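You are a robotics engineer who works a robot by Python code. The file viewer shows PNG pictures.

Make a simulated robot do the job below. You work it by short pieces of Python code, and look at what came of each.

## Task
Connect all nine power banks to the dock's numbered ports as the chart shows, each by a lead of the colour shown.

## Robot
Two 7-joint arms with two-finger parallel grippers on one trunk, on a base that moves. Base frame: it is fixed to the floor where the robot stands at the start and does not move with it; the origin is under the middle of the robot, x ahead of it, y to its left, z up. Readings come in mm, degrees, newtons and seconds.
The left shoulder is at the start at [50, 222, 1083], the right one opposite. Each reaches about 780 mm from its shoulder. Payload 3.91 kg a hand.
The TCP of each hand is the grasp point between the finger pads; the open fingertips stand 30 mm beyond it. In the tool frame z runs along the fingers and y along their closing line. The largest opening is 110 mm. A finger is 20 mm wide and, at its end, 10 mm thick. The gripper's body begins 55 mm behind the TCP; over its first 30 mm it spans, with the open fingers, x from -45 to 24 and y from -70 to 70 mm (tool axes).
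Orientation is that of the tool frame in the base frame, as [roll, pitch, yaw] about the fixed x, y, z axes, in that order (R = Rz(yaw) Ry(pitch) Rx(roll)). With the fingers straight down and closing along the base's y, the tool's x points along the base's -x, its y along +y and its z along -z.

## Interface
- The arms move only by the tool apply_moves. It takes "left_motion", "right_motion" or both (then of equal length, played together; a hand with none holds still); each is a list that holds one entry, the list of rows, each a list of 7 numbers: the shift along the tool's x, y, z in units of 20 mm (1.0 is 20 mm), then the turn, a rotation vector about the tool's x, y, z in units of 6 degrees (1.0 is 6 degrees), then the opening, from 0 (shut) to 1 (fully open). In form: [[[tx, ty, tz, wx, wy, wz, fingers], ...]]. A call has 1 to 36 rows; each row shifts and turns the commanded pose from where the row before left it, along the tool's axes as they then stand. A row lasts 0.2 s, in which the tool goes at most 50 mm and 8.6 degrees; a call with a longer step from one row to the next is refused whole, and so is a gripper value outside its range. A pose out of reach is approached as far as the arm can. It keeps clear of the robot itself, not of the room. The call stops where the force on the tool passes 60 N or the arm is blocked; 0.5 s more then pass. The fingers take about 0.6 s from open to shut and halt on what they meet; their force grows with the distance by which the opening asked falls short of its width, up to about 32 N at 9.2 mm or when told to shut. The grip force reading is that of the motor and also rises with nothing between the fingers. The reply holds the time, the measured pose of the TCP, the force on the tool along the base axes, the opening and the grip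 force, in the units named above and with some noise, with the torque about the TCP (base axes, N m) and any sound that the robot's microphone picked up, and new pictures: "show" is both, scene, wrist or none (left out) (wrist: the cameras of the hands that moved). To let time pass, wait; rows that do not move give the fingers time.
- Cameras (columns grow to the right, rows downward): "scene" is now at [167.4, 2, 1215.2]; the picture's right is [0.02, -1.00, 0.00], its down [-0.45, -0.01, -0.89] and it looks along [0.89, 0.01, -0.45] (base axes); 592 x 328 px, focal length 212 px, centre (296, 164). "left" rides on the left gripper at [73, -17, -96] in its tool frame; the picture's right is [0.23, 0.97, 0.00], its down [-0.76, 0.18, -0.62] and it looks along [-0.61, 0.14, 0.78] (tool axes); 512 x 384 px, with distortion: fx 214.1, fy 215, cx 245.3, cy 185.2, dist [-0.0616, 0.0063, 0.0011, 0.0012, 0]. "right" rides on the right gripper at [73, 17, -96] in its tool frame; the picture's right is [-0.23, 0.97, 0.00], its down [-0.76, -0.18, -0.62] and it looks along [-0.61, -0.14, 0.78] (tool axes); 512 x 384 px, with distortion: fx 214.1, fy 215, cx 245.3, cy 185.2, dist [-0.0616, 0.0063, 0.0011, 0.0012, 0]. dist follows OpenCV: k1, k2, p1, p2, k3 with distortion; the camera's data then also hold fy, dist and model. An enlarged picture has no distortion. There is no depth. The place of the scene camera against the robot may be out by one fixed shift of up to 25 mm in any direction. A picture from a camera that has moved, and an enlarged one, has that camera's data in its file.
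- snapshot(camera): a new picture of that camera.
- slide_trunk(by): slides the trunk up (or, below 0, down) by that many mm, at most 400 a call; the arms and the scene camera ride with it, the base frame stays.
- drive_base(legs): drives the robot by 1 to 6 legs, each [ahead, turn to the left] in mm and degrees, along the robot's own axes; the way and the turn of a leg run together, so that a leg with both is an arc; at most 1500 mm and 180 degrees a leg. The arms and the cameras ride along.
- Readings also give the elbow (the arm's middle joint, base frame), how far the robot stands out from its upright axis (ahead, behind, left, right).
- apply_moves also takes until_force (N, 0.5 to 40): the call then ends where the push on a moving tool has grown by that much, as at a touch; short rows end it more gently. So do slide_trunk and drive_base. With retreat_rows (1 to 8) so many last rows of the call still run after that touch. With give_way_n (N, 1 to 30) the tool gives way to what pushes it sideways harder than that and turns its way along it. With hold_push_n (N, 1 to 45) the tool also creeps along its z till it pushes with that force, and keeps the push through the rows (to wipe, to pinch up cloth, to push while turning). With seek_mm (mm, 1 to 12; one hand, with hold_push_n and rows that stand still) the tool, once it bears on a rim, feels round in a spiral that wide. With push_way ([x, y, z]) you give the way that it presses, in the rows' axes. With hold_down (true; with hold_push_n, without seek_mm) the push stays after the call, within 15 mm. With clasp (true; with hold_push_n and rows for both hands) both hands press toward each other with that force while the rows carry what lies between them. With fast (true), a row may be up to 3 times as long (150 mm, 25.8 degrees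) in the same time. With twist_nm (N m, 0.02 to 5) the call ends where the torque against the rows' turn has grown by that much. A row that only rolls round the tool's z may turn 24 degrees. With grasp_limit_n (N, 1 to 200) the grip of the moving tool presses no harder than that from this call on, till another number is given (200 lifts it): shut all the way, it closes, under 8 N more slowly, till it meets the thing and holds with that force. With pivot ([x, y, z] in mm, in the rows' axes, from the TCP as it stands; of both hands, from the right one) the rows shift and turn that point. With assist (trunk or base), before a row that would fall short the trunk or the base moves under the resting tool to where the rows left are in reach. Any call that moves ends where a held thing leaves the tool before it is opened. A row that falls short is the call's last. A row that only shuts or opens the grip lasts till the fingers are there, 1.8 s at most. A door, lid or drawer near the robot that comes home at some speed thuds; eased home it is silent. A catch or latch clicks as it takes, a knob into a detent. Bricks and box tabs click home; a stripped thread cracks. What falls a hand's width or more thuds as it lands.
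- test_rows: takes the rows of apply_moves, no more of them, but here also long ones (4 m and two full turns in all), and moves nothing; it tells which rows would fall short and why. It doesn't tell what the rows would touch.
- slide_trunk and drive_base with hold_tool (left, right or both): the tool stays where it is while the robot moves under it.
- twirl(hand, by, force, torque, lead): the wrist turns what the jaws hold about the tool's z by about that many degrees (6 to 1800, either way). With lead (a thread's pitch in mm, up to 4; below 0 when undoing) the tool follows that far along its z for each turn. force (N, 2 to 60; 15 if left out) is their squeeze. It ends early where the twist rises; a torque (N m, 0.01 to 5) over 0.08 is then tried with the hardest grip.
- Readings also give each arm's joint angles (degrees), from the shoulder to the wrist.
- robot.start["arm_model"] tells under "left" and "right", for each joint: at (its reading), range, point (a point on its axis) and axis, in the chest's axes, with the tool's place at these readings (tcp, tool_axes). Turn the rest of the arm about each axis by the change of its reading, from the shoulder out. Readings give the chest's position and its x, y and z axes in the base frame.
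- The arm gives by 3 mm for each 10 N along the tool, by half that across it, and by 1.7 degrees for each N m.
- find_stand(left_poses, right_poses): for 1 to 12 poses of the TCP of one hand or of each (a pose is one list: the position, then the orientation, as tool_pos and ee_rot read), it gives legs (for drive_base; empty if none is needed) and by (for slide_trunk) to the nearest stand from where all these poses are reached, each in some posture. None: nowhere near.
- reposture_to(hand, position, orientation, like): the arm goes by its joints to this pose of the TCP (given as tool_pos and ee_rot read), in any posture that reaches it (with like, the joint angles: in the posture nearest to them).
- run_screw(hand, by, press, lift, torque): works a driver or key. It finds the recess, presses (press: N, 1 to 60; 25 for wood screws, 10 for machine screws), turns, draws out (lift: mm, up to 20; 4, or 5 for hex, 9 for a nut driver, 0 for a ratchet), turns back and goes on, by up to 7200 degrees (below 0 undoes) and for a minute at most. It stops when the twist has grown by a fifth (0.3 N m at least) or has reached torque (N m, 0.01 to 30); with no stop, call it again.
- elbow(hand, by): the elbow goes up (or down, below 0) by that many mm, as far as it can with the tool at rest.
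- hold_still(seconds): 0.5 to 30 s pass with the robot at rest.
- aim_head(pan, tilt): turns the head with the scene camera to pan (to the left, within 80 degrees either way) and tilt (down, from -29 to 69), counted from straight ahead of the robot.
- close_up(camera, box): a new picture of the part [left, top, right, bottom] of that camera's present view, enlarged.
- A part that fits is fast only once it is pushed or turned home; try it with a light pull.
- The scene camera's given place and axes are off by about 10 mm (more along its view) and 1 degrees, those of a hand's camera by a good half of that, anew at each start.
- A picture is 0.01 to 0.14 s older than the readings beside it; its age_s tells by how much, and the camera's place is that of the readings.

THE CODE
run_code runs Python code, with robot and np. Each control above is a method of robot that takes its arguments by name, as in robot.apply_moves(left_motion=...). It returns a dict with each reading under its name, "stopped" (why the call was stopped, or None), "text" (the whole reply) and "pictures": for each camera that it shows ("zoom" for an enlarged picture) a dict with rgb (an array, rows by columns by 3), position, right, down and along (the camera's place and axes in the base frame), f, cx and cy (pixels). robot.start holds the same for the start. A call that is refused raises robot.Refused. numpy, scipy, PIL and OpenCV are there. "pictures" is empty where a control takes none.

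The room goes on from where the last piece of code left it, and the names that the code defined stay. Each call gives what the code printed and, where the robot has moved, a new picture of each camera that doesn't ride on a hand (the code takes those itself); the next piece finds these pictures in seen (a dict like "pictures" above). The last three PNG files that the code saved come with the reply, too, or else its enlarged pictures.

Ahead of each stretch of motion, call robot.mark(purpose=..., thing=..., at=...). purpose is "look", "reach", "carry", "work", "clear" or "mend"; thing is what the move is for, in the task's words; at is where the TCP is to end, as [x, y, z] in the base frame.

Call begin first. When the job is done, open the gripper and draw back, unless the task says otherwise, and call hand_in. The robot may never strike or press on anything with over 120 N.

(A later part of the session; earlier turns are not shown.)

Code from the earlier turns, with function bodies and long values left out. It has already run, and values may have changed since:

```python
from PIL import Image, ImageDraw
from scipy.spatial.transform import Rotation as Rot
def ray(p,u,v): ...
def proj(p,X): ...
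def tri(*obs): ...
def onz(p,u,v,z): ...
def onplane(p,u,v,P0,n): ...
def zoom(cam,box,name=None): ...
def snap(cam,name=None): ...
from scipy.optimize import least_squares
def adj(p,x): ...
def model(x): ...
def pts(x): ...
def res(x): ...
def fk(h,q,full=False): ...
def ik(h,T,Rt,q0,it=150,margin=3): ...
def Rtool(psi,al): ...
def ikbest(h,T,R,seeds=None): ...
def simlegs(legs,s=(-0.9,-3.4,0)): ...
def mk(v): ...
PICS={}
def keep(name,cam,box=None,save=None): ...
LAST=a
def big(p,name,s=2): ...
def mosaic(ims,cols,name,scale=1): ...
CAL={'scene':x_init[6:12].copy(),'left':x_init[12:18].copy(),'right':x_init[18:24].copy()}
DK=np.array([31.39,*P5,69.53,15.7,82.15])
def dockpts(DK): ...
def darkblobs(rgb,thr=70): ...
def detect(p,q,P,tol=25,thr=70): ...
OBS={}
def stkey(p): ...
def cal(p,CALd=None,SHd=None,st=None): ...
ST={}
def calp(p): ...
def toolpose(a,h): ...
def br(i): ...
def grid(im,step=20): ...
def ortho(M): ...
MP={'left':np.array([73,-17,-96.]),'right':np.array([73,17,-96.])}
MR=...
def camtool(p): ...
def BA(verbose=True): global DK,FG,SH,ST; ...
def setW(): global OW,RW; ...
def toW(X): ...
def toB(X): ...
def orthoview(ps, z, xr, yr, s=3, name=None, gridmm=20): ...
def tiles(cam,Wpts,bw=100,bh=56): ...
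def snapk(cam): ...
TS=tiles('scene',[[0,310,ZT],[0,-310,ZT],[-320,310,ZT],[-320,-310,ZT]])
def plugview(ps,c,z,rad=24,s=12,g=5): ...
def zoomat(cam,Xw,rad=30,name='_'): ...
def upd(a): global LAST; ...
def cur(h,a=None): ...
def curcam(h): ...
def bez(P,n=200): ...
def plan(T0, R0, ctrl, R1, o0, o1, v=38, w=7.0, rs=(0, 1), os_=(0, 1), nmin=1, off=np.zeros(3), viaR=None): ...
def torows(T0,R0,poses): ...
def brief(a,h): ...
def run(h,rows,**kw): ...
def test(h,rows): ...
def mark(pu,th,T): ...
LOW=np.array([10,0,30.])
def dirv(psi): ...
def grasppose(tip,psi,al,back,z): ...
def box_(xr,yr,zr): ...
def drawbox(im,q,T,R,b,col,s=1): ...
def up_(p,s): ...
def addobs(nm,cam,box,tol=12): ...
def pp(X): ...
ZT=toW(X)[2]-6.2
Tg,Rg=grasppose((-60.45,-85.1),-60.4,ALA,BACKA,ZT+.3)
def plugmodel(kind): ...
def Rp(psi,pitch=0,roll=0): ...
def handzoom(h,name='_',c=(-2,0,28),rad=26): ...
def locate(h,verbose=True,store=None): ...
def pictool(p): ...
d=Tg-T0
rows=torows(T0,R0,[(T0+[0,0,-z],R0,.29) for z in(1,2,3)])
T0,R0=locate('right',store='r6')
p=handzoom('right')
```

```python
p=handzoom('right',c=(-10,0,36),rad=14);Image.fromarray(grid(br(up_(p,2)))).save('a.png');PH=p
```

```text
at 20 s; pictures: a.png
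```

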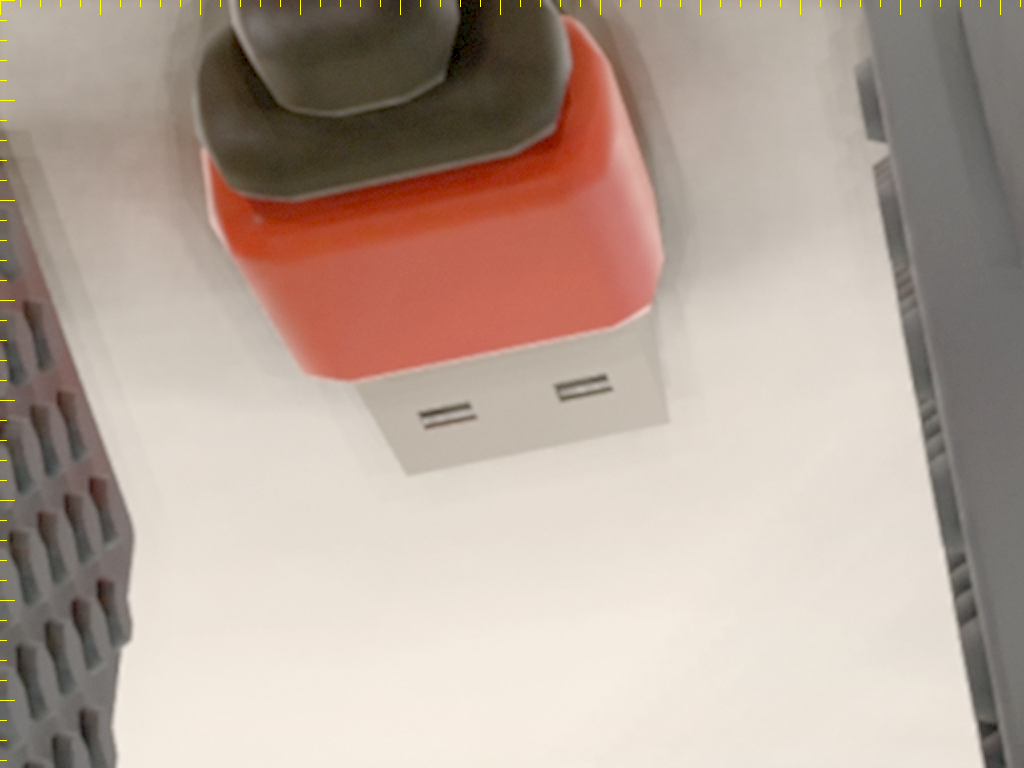

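```python
def px(u,v,s=2): return ((u+.5)/s-.5,(v+.5)/s-.5)
q=calp(PH);T,R=pictool(PH)
for z in(805,806,807):
    a_,b_=[toW(onz(q,*px(*c),z)) for c in((408,475),(670,422))];m=(a_+b_)/2;e=b_-a_;psi=np.degrees(np.arctan2(-e[0],e[1]))
    print(z,m,'w',np.linalg.norm(e).round(2),'psi',psi.round(1),'ahead of low corner',((m-T-R@LOW)@dirv(-60.4)).round(2),'lat',((m-T)@R[:,1]).round(2))
```

```text
805 [-60.43 -86.75 805.  ] w 12.06 psi -60.3 ahead of low corner 29.72 lat -1.08
806 [-61.3  -84.68 806.  ] w 11.88 psi -60.3 ahead of low corner 27.5 lat -0.82
807 [-62.17 -82.62 807.  ] w 11.69 psi -60.3 ahead of low corner 25.27 lat -0.56
at 20 s; pictures: none, as the robot has not moved
```

```python
T0,R0=T,R;T1=T0-dirv(-60.4)*.9-R0[:,1]*.9+[0,0,.2]
a=run('right',torows(T0,R0,[(T1,R0,.2),(T1,R0,0)]))
T0,R0=locate('right');print('low corner',T0+R0@LOW)
p=handzoom('right',c=(-8,0,34),rad=17);Image.fromarray(grid(br(up_(p,2)))).save('a.png');PH=p
```

```text
right t=20.6 TCP [-79.4 -55.1 831.7] psi -60.4 al 32.9 roll -0.2 F [-0.   0.4 -0.2] grip 15.0 32.6 q [83, -8, -123, 40, -101, 78, -63] elb [-327. -143. 1107.] | stopped: None
    ["right joints allow a turn about the tool's z of: [240.0, -110.0]"]
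locate right ['p5'] corr [-0.12  1.1   0.09 -0.01 -0.    0.01] res 0.0 TCP [-78.81 -54.61 831.24]
low corner [-75.01 -61.47 800.61]
at 21 s; pictures: scene, a.png
```

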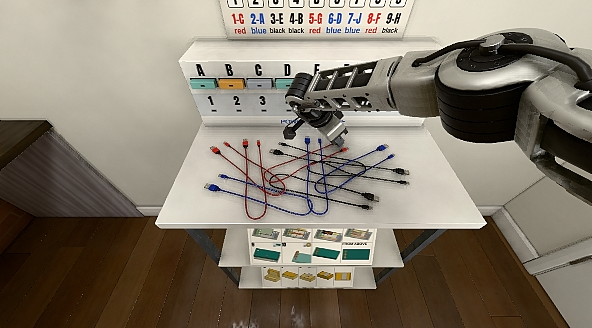

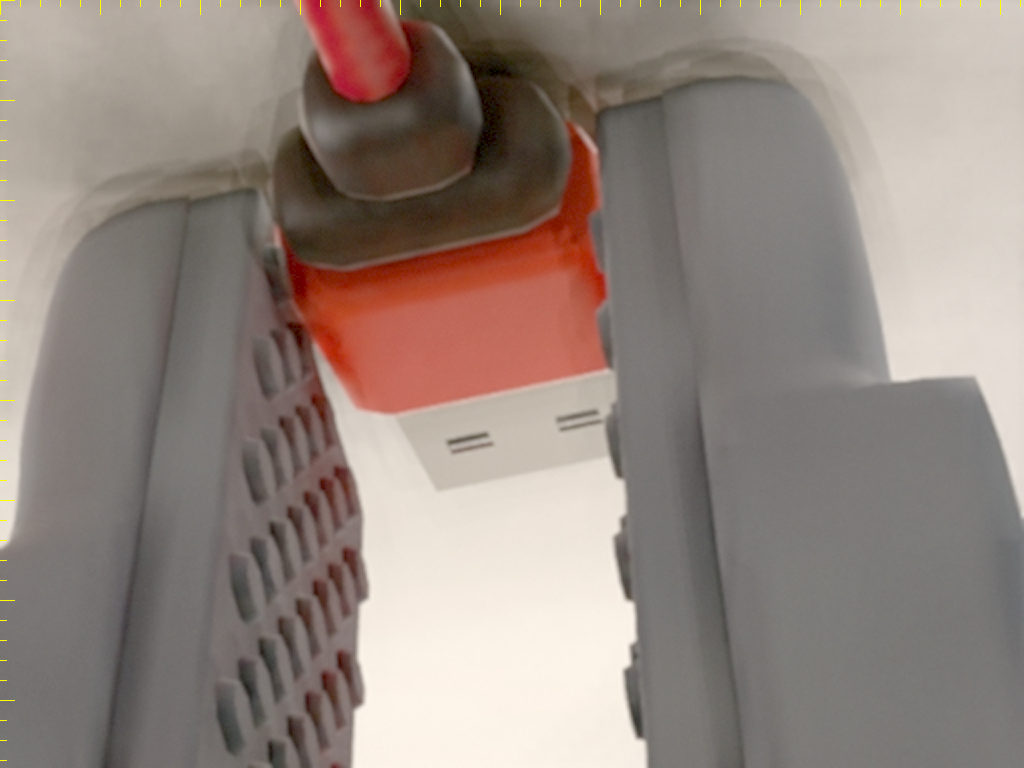

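```python
def boxpts(xr,yr,zr,st=6):
    g=[np.linspace(a,b,max(2,int(abs(b-a)/st)+2)) for a,b in(xr,yr,zr)];G=np.stack(np.meshgrid(*g,indexing='ij'),-1)
    m=np.zeros(G.shape[:3],bool);m[[0,-1]]=1;m[:,[0,-1]]=1;m[:,:,[0,-1]]=1;return G[m]
def handpts(h,o):
    w=o*55;sg=1 if h=='right' else -1
    return {'body':boxpts((-23,24),(-58,58),(-55,-105)),'hous':boxpts((-45,-22),(-15,15),(-55,-95)),'cam':boxpts((68,104),(sg*17-17,sg*17+22) if sg>0 else (-39,0),(-88,-125)),
     'wrist':boxpts((-38,38),(-38,38),(-105,-225),10),'fing':np.r_[boxpts((-10,10),(w,w+10),(30,10),4),boxpts((-10,10),(-w,-w-10),(30,10),4),boxpts((-11,11),(w,w+17),(10,-55)),boxpts((-11,11),(-w,-w-17),(10,-55))]}
def portW(k): return toW(dockpts(DK)[k])
DONE=[]
def obst():
    zp=DK[3];zb=zp+DK[6];O={'dock':([0,-335,790],[130,335,zp+137]),'banks':([-16,-318,zb-11.5],[0,318,zb+11.5]),'table':([-320,-335,700],[0,335,799]),'wall':([140,-900,0],[200,900,2000])}
    for k in DONE:
        P=portW(k);O[k]=(P+([-26,-8,-4] if k[0]=='p' else[-22,-5,-3]),P+([0,8,4] if k[0]=='p' else[0,5,3]))
    return O
def clear(h,poses,w=None,thr=12):
    out={}
    for i,(T,R,o) in enumerate(poses):
        for pn,pts_ in handpts(h,max(o,(w or 0)/110)).items():
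            X=pts_@R.T+T
            for on,(lo,hi) in obst().items():
                d=np.maximum(np.array(lo)-X,X-np.array(hi));d=np.where((d>0).any(1),np.linalg.norm(np.maximum(d,0),axis=1),d.max(1)).min()
                if d<thr and d<out.get((pn,on),(99,))[0]: out[(pn,on)]=(round(float(d),1),i)
    print('clearance',out,'of',len(poses))
q=calp(PH);T,R=pictool(PH);c=toW(onz(q,*px(437,490),805.3));h1,h2=[toW(onz(q,*px(*u),805.3)) for u in((470,442),(579,420))]
tip=c+R[:,1]*6-[0,0,2.25];print('tip in tool',R.T@(tip-T),'holes',R.T@((h1+h2)/2-T),np.linalg.norm(h1-h2),(tip-T-R@LOW)@dirv(-60.4))
TIP=R.T@(tip-T);TIP[1]=0;AL=32.9
def tipat(P,psi=0,al=None): 
    R=Rtool(psi,AL if al is None else al);return np.array(P)-R@TIP,R
P8=portW('p8');T1,R1=tipat(P8+[-12,0,0]);t0=T+R@TIP
ps=plan(T,R,[t0+[-3,-5,30],P8+[-60,40,0],P8+[-12,0,0]],R1,0,0,v=18,off=TIP,rs=(.15,1));clear('right',ps,15)
mark('carry','red lead, large plug to port 8',T1)
a=run('right',torows(T,R,ps))
T,R=locate('right',store='r7');print('tip',T+R@TIP-P8)
p=handzoom('right',c=(-12,0,36),rad=20);Image.fromarray(grid(br(up_(p,2)))).save('a.png');PH=p
```

```text
tip in tool [-15.56  -0.06  43.57] holes [-12.35  -0.1   38.81] 6.017664936542074 28.839303509962086
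clearance {('fing', 'table'): (6.8, 0)} of 14
right t=24.0 TCP [ -49.8 -213.2  887.5] psi -0.2 al 33.0 roll -0.1 F [ 0.3  0.2 -0.2] grip 15.0 32.2 q [97, 36, -123, 81, -110, 42, -120] elb [-364. -361. 1174.] | stopped: None
    ["right joints allow a turn about the tool's z of: [310.0, -60.0]"]
locate right ['p6', 'p7', 'p9'] corr [-0.43  0.2  -1.45 -0.   -0.02  0.03] res 0.3 TCP [ -50.24 -212.65  887.83]
tip [-13.5    2.6   -0.01]
at 24 s; pictures: scene, a.png
```

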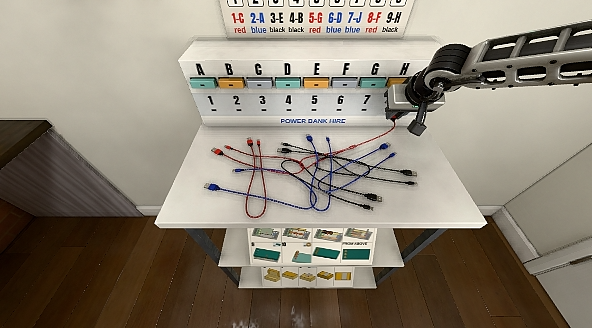

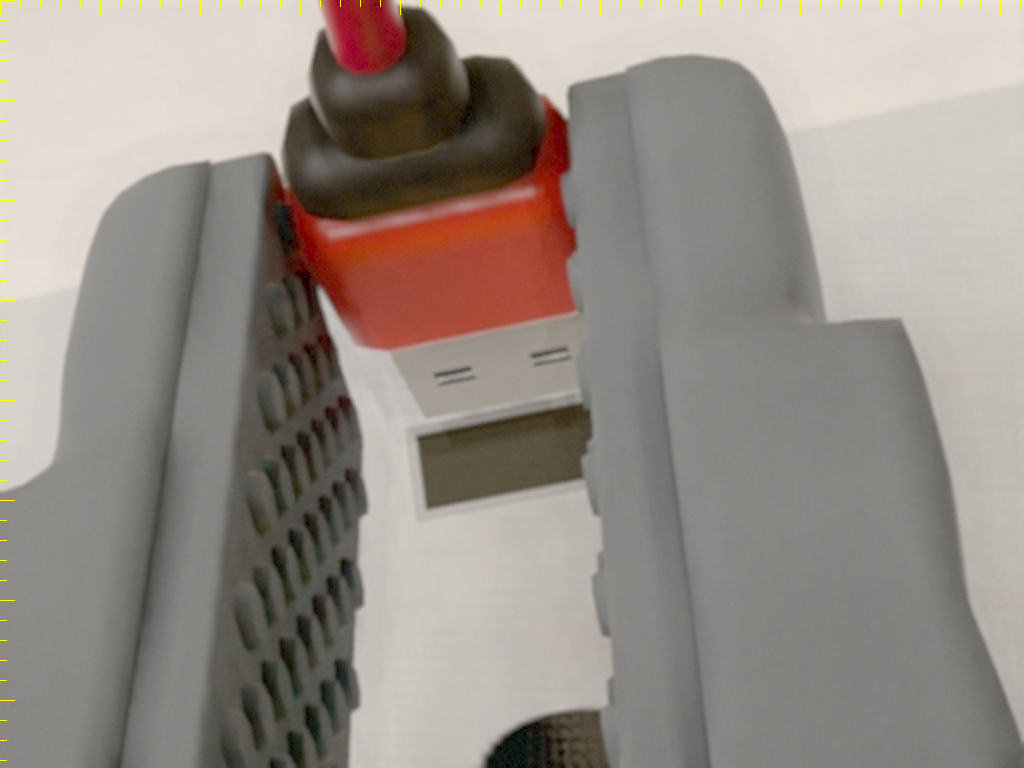

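```python
q=calp(PH);T,R=pictool(PH);nB=RW[:,0]
def onface(q,u,v,X=0): return toW(onplane(q,u,v,toB([X,0,0]),RW[:,0]))
for u in((417,437),(427,509),(582,404),(582,480)): print(onface(q,*px(*u))-P8)
def intool(p,u,v,z=None,y=None):
    T,R=pictool(p);o,d=ray(calp(p),u,v);o=R.T@(toW(o)-T);d=R.T@(RW.T@d);return o,d
RP=Rtool(0,AL).T  # plug axes in the tool frame
def onplug(p,u,v,h):
    o,d=intool(p,u,v);n_=RP[:,2];X=o+d*((TIP+n_*h-o)@n_)/(d@n_);return RP.T@(X-TIP)
for u in((425,416),(454,375),(550,356)): print(onplug(PH,*px(*u),2.25))
im=br(up_(PH,2))
for b in plugmodel('A')[:1]: drawbox(im,q,T+R@TIP,R@RP,b,(0,255,0),2)
drawbox(im,q,P8,np.eye(3),box_((0,0),(-6.25,6.25),(-2.5,2.5)),(255,0,255),2)
Image.fromarray(im).save('a.png')
p=keep('_','scene',[360,70,440,135]);Image.fromarray(br(up_(p,2))).save('b.png')
```

```text
[-0.   -6.53 -2.66]
[-0.   -6.51  2.78]
[-0.    5.17 -2.63]
[-0.    4.36  2.9 ]
[-0.52 -6.16  2.25]
[-5.62 -3.25  2.25]
[-5.52  2.76  2.25]
at 24 s; pictures: a.png, b.png
```

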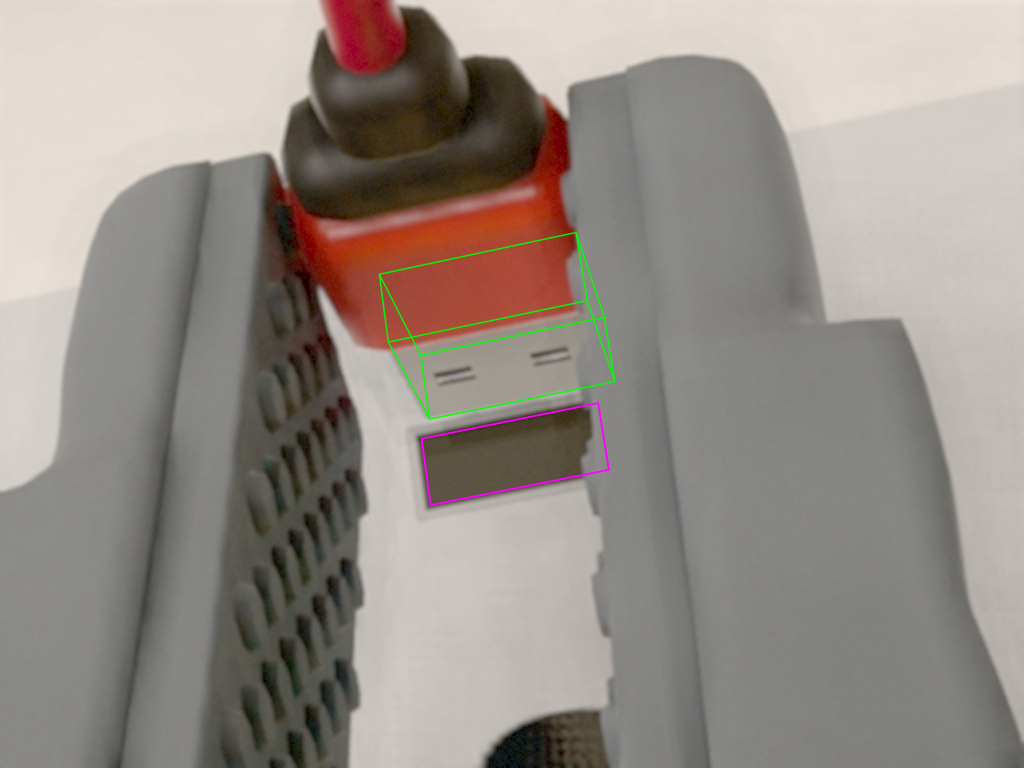

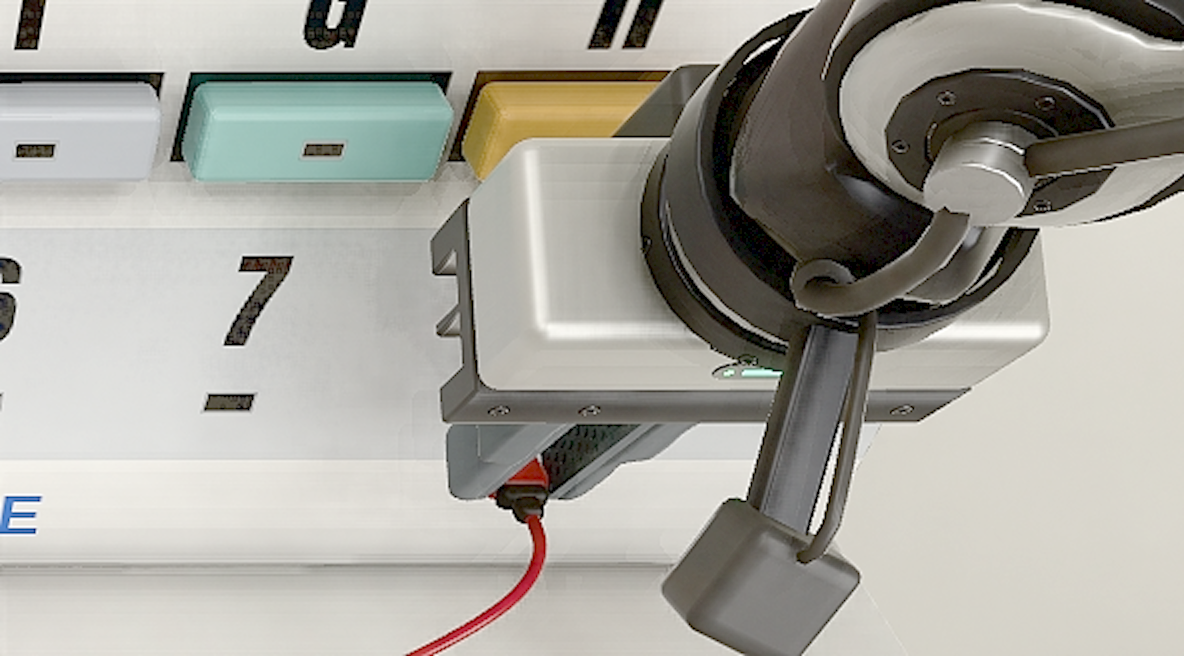

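```python
TIP=TIP+RP@np.array([0,-.2,-.2])
T1,R1=tipat(P8+[-2.5,0,0]);mark('work','red lead, large plug into port 8',tipat(P8+[11,0,0])[0])
a=run('right',torows(T,R,plan(T,R,[T1+[-3,0,0],T1],R1,0,0,v=6)))
T,R=locate('right',store='r8');print('tip',T+R@TIP-P8)
def showins(h,P,kind='A',name='a.png',s=1.5):
    T,R=pictool(snapk(h));p=zoomat(h,T+R@TIP+[-3,0,0],14);q=calp(p);im=br(up_(p,s))
    drawbox(im,q,T+R@TIP,R@RP,plugmodel(kind)[0],(0,255,0),s)
    drawbox(im,q,P,np.eye(3),box_((0,0),(-6.5,6.5),(-2.72,2.72)) if kind=='A' else box_((0,0),(-4.6,4.6),(-1.7,1.7)),(255,0,255),s)
    Image.fromarray(grid(im)).save(name);return p
PH=showins('right',P8)
```

```text
right t=25.0 TCP [ -38.5 -216.1  888.9] psi 0.2 al 32.8 roll -0.1 F [-0.2  0.7  0.4] grip 15.0 32.3 q [97, 35, -122, 77, -107, 41, -124] elb [-360. -358. 1172.] | stopped: None
    ["right joints allow a turn about the tool's z of: [340.0, -50.0]"]
locate right ['p6', 'p7', 'p9'] corr [ 2.13 -0.37 -0.74  0.01  0.01  0.08] res 0.3 TCP [ -39.27 -215.45  889.37]
tip [-2.55 -0.09  1.3 ]
at 25 s; pictures: scene, a.png
```

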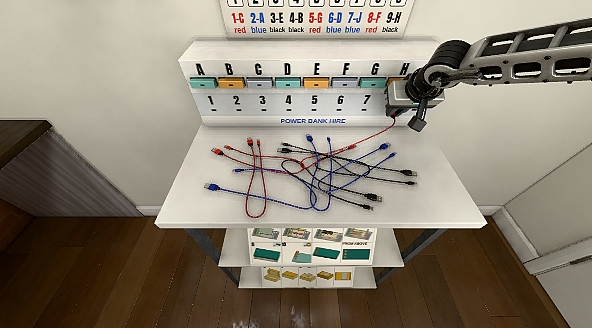

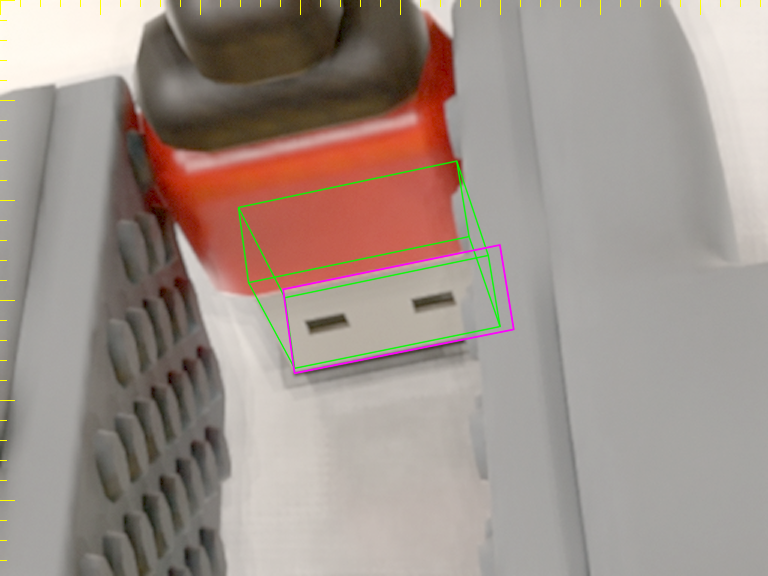

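```python
e=T+R@TIP-P8
ps=[(T+[x_,-e[1],-e[2]],R1,0) for x_ in(0.5,2,4,6,8,10)]
a=run('right',torows(T,R,ps),until_force=7)
T,R=locate('right');print('tip',T+R@TIP-P8)
PH=showins('right',P8)
```

```text
right t=26.6 TCP [ -29.3 -215.8  886.2] psi 0.4 al 32.9 roll 0.0 F [-3.4  1.3  1.4] grip 15.0 32.2 q [96, 34, -122, 74, -105, 40, -127] elb [-356. -353. 1166.] | stopped: None
    ["right joints allow a turn about the tool's z of: [340.0, -50.0]"]
locate right ['G', 'p6', 'p7', 'p9'] corr [-0.48  0.57 -0.64  0.03  0.04 -0.01] res 30.4 TCP [ -30.31 -215.8   887.22]
tip [ 6.34 -0.28 -0.94]
at 27 s; pictures: scene, a.png
```

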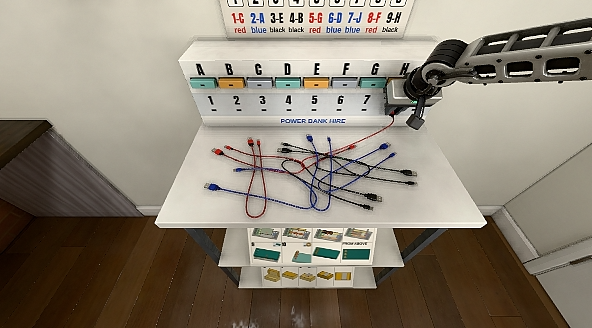

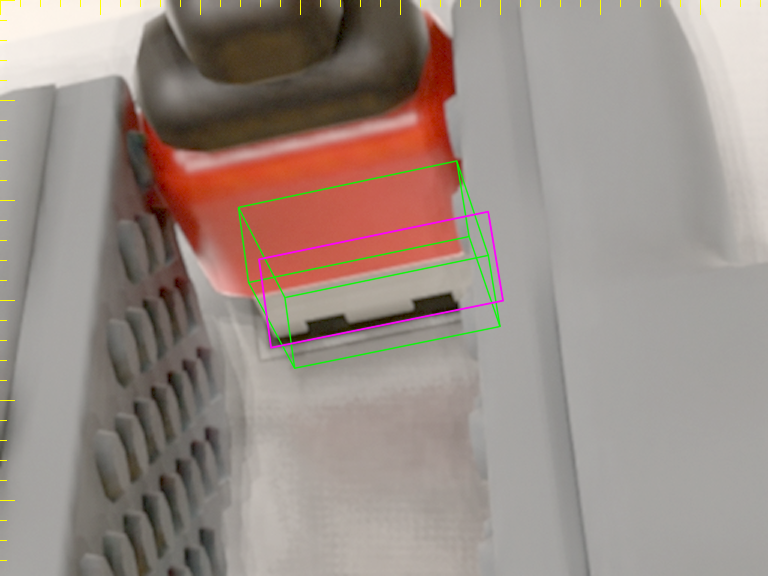

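```python
ps=[(T+[x_,.2,.6],R,0) for x_ in(1.5,3,4.5,5.5,6.5,7.5,8.5,9.5,10.5)]
a=run('right',torows(T,R,ps),until_force=13)
T,R=locate('right');print('tip',T+R@TIP-P8)
PH=showins('right',P8)
p=zoomat('scene',P8+[-12,0,0],25);Image.fromarray(br(up_(p,1.5))).save('b.png')
```

```text
right t=28.9 TCP [ -24.9 -216.7  887.2] psi -0.2 al 32.5 roll -0.2 F [-15.   -1.    2.7] grip 15.0 32.2 q [95, 33, -121, 71, -103, 41, -128] elb [-353. -348. 1162.] | stopped: None
    ["right joints allow a turn about the tool's z of: [340.0, -40.0]"]
locate right ['p6', 'p7', 'p9'] corr [ 0.49 -1.3  -0.73  0.   -0.04 -0.01] res 1.1 TCP [ -24.91 -215.24  887.57]
tip [11.6  -0.05 -0.78]
at 29 s; pictures: scene, a.png, b.png
```

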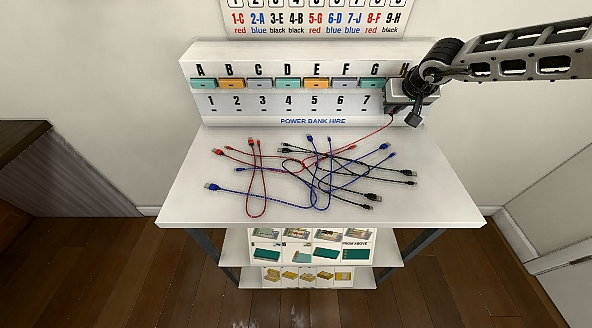

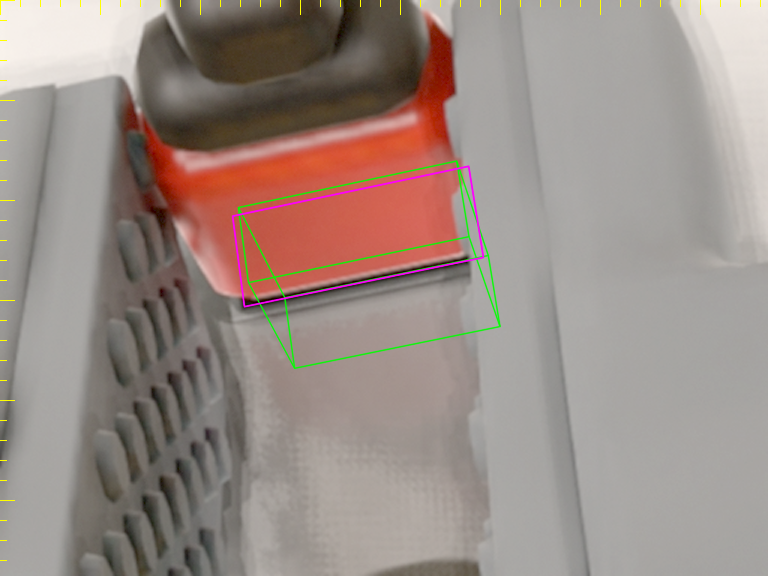

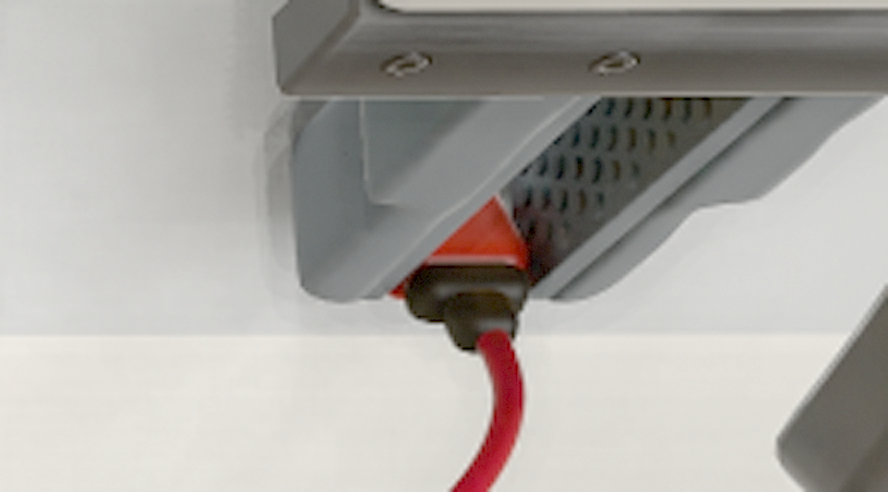

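```python
print(RW.T@np.array(LAST['right_wrist_torque']),RW.T@np.array(LAST['right_force']),R@TIP,R@[-10,0,30])
for u in((300,291),(400,270.5),(300,288),(400,267)): print(onplug(PH,*px(*u,1.5),2.25))
p=zoomat('right',P8+[-1,-2,2],5);Image.fromarray(grid(br(up_(p,2)))).save('a.png');PH=p
```

```text
[ 0.01  0.26 -0.05] [-14.95  -0.99   2.7 ] [ 36.51  -0.24 -28.62] [ 24.53  -0.03 -19.95]
[-9.68 -3.63  2.25]
[-9.64  1.89  2.25]
[-10.04  -3.56   2.25]
[-10.06   1.97   2.25]
at 29 s; pictures: a.png
```

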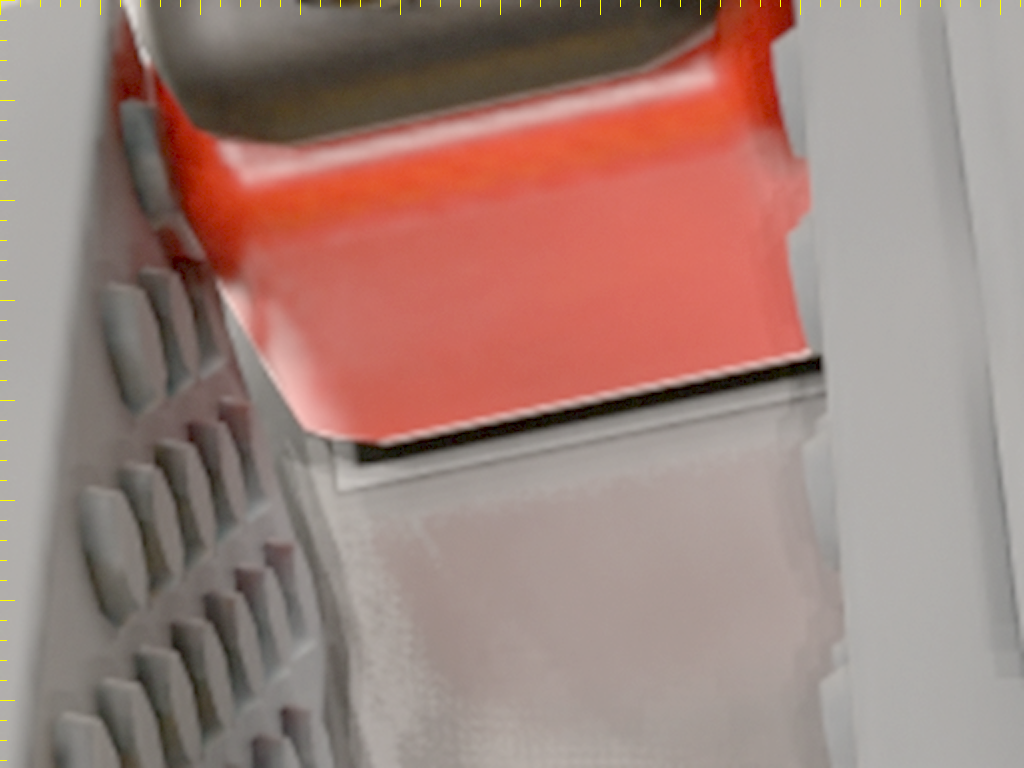

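```python
ps=[(T+[-2,0,0],R,.19),(T+[-5,0,-1.5],R,.19),(T+[-7,0,-3],R,.19)]
a=run('right',torows(T,R,ps))
T,R=locate('right');print('tip',T+R@TIP-P8)
p=zoomat('right',P8+[-5,0,0],14);Image.fromarray(grid(br(up_(p,1.5)))).save('a.png')
p=zoomat('scene',P8+[-12,0,0],25);Image.fromarray(br(up_(p,1.5))).save('b.png')
```

```text
right t=29.8 TCP [ -24.9 -216.3  885.3] psi -0.0 al 32.9 roll -0.2 F [0.  0.8 0.3] grip 20.9 0.0 q [95, 33, -121, 72, -105, 40, -127] elb [-354. -348. 1162.] | stopped: None
    ["right joints allow a turn about the tool's z of: [340.0, -50.0]"]
locate right ['p6', 'p7', 'p9'] corr [ 0.58  0.41 -1.73 -0.02 -0.03 -0.08] res 1.0 TCP [ -25.17 -215.39  885.16]
tip [11.55 -0.19 -2.92]
at 30 s; pictures: scene, a.png, b.png
```

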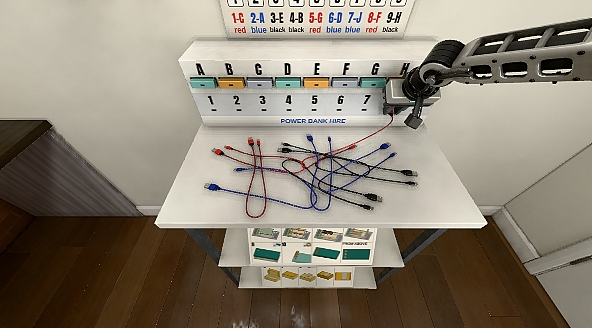

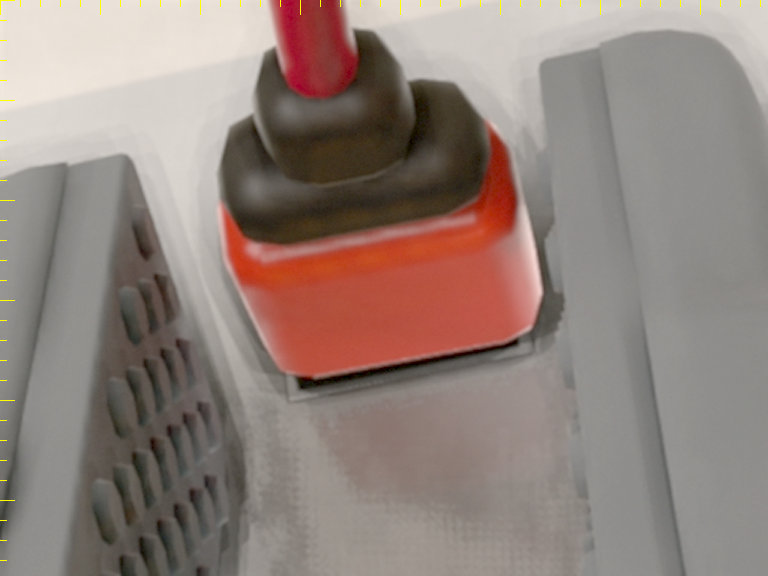

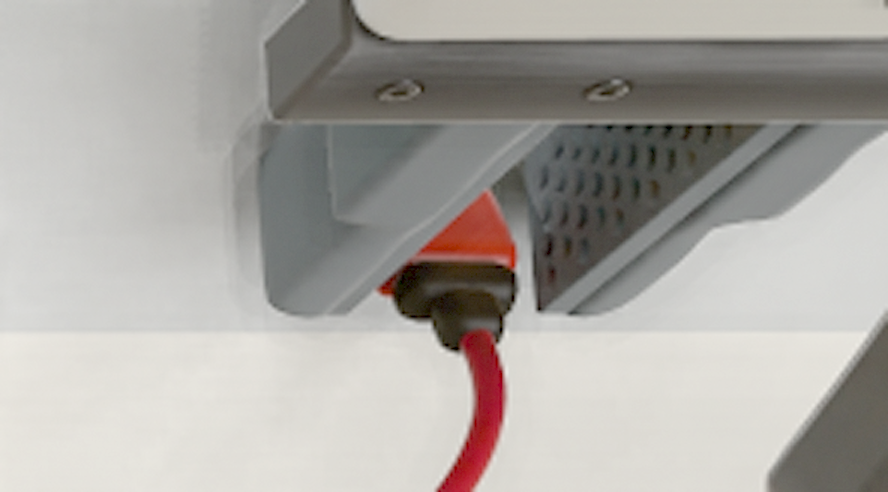

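```python
ps=[(T+[-3.5,0,-1],R,.19),(T+[-3.5,0,-1],R,0)]
a=run('right',torows(T,R,ps))
T,R=locate('right');print('tip',T+R@TIP-P8);Tb=T.copy()
p=zoomat('right',P8+[-5,0,0],14);i1=br(up_(p,1.4))
a=run('right',torows(T,R,[(T+[x_,0,0],R,0) for x_ in(1.5,3,4.5,6,7.5)]),until_force=14)
print('torque',RW.T@np.array(LAST['right_wrist_torque']))
T,R=locate('right');print('tip',T+R@TIP-P8,T-Tb)
p=zoomat('right',P8+[-5,0,0],14);mosaic([i1,br(up_(p,1.4))],2,'a.png')
```

```text
right t=30.4 TCP [ -27.4 -215.4  883.6] psi -0.2 al 33.0 roll -0.1 F [2.2 1.  0.5] grip 14.7 31.8 q [95, 33, -121, 73, -106, 40, -126] elb [-355. -349. 1165.] | stopped: None
    ["right joints allow a turn about the tool's z of: [340.0, -50.0]"]
locate right ['p6', 'p7', 'p9'] corr [ 0.78  0.05 -1.86 -0.   -0.03  0.01] res 0.9 TCP [ -28.12 -214.89  883.57]
tip [ 8.68  0.26 -4.41]
right t=31.8 TCP [ -25.6 -215.   883.6] psi -0.2 al 32.5 roll -0.3 F [-10.3   0.6   2.4] grip 14.7 32.0 q [95, 33, -121, 71, -104, 41, -128] elb [-354. -347. 1163.] | stopped: None
    ["right joints allow a turn about the tool's z of: [340.0, -40.0]", 'heard: snap']
torque [-0.01  0.11  0.01]
locate right ['p6', 'p7', 'p9'] corr [ 0.36 -0.22 -0.76 -0.01 -0.02 -0.05] res 0.6 TCP [ -26.36 -214.82  883.98]
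tip [10.07  0.24 -4.47] [1.76 0.07 0.41]
at 32 s; pictures: scene, a.png
```

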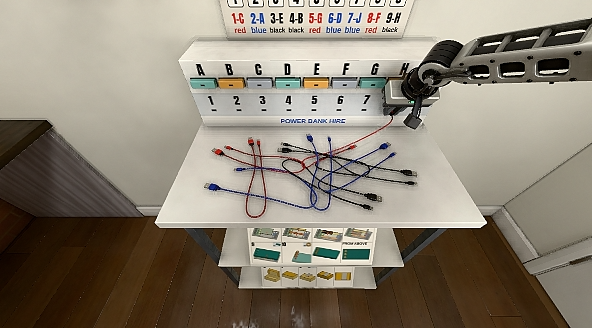

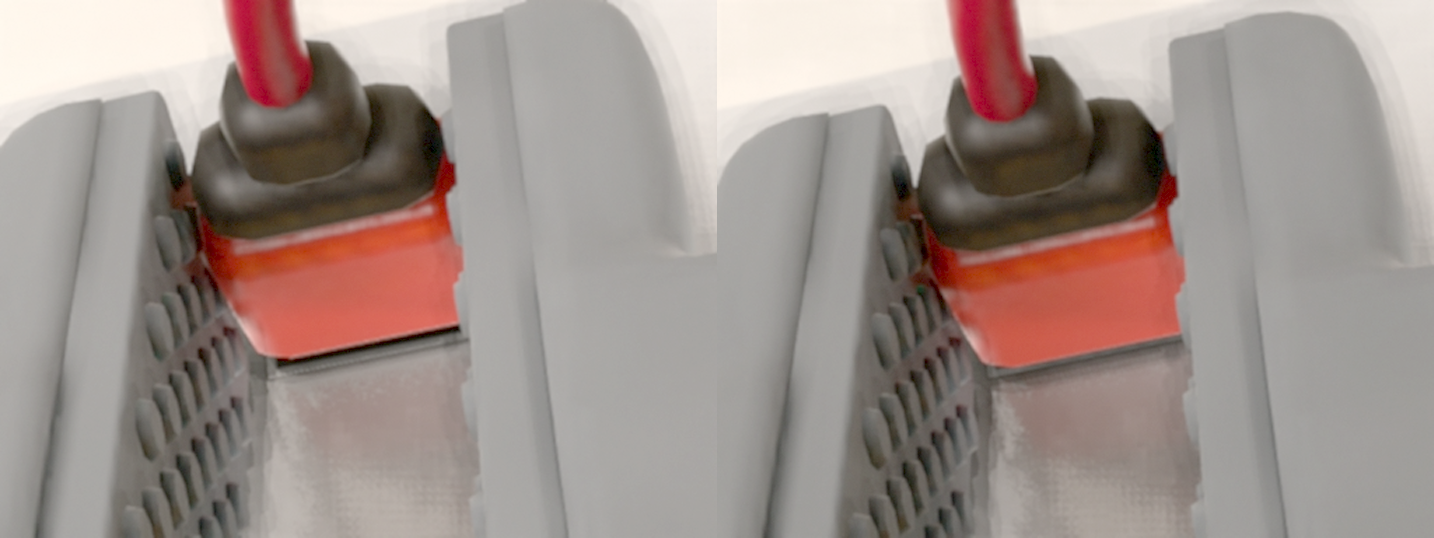

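```python
Tb=T.copy()
a=run('right',torows(T,R,[(T+[x_,0,0],R,0) for x_ in(-3.5,-7)]))
T,R=locate('right');print(T-Tb)
p=zoomat('right',P8+[-5,0,0],14);Image.fromarray(br(up_(p,1))).save('a.png')
def pile(name='b.png',xr=(-320,0),yr=(-320,320),s=2.4,z=804):
    global TS
    TS=tiles('scene',[[xr[1],yr[0],800],[xr[1],yr[1],800],[xr[0],yr[0],800],[xr[0],yr[1],800]],120,67)
    return orthoview(TS,z,xr,yr,s,name)
o=pile()
```

```text
right t=32.5 TCP [ -25.8 -215.2  883.2] psi -0.2 al 33.1 roll -0.3 F [ 3.9  0.6 -0.2] grip 14.7 32.7 q [95, 33, -121, 73, -106, 40, -126] elb [-356. -350. 1162.] | stopped: None
    ["right joints allow a turn about the tool's z of: [340.0, -50.0]"]
locate right ['p6', 'p7', 'p9'] corr [ 1.39  0.72 -1.13 -0.01 -0.02  0.07] res 0.6 TCP [ -26.46 -214.82  883.53]
[-0.1  -0.01 -0.45]
at 32 s; pictures: scene, a.png, b.png
```

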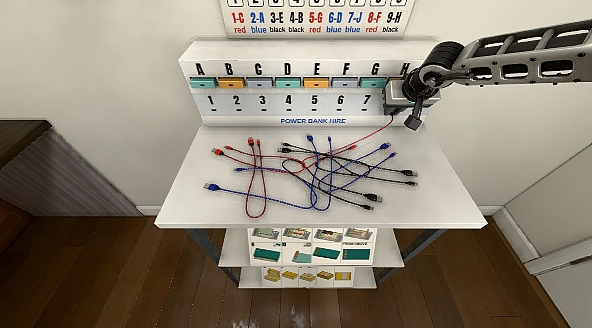

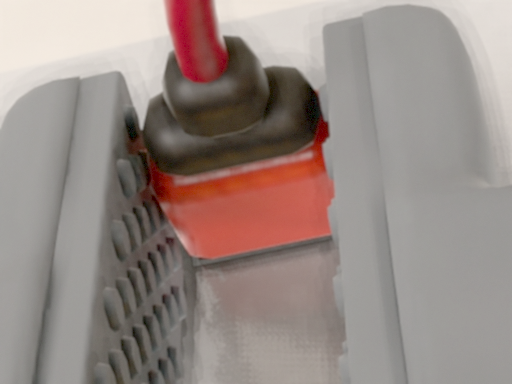

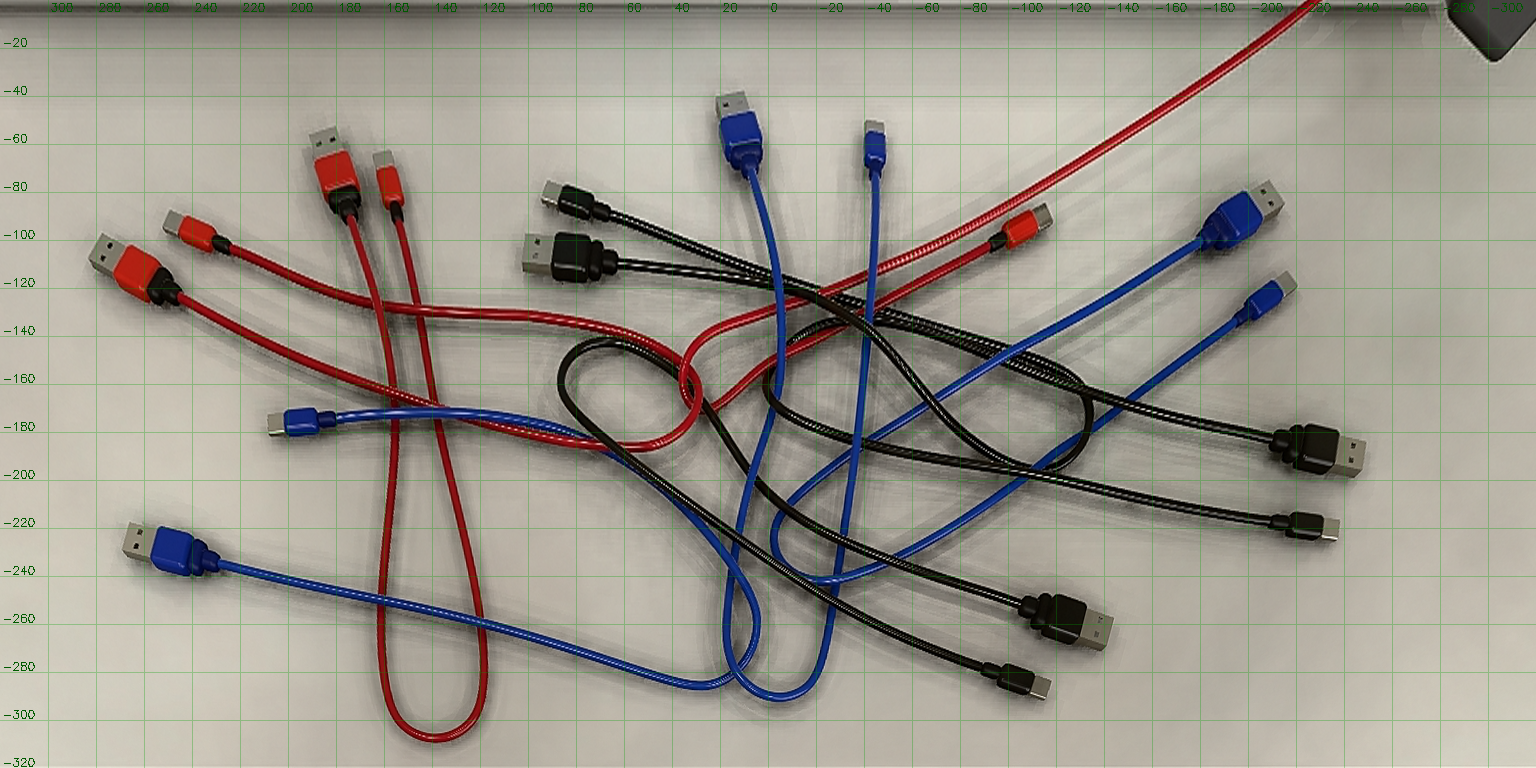

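```python
DONE.append('p8');ZT=799.8;ZA=ZT+6.1
def views(c,cams=('scene','left'),rad=24,z=None,name='a.png',s=10):
    global VP
    z=ZA if z is None else z;cs=np.atleast_2d(c);ims=[];VP=[]
    for cam in cams:
        for c in cs:
            try: p=zoomat(cam,[c[0],c[1],z],rad*1.25);VP.append(p);ims.append(plugview([p],c,z,rad,s))
            except Exception as e: print(cam,e);ims.append(np.zeros((2*rad*s,2*rad*s,3),np.uint8))
    mosaic(ims,len(cs) if len(cs)>1 else len(cams),name)
locate('left')
views([(-56,12),(-104,82),(-95,-192)])
```

```text
locate left ['A', 'B', 'C', 'D', 'G', 'J', 'p1', 'p2', 'p3', 'p4', 'p7'] corr [ 0.61 -0.3   0.08  0.    0.02  0.03] res 1.5 TCP [-294.72  179.97 1326.34]
at 32 s; pictures: a.png
```

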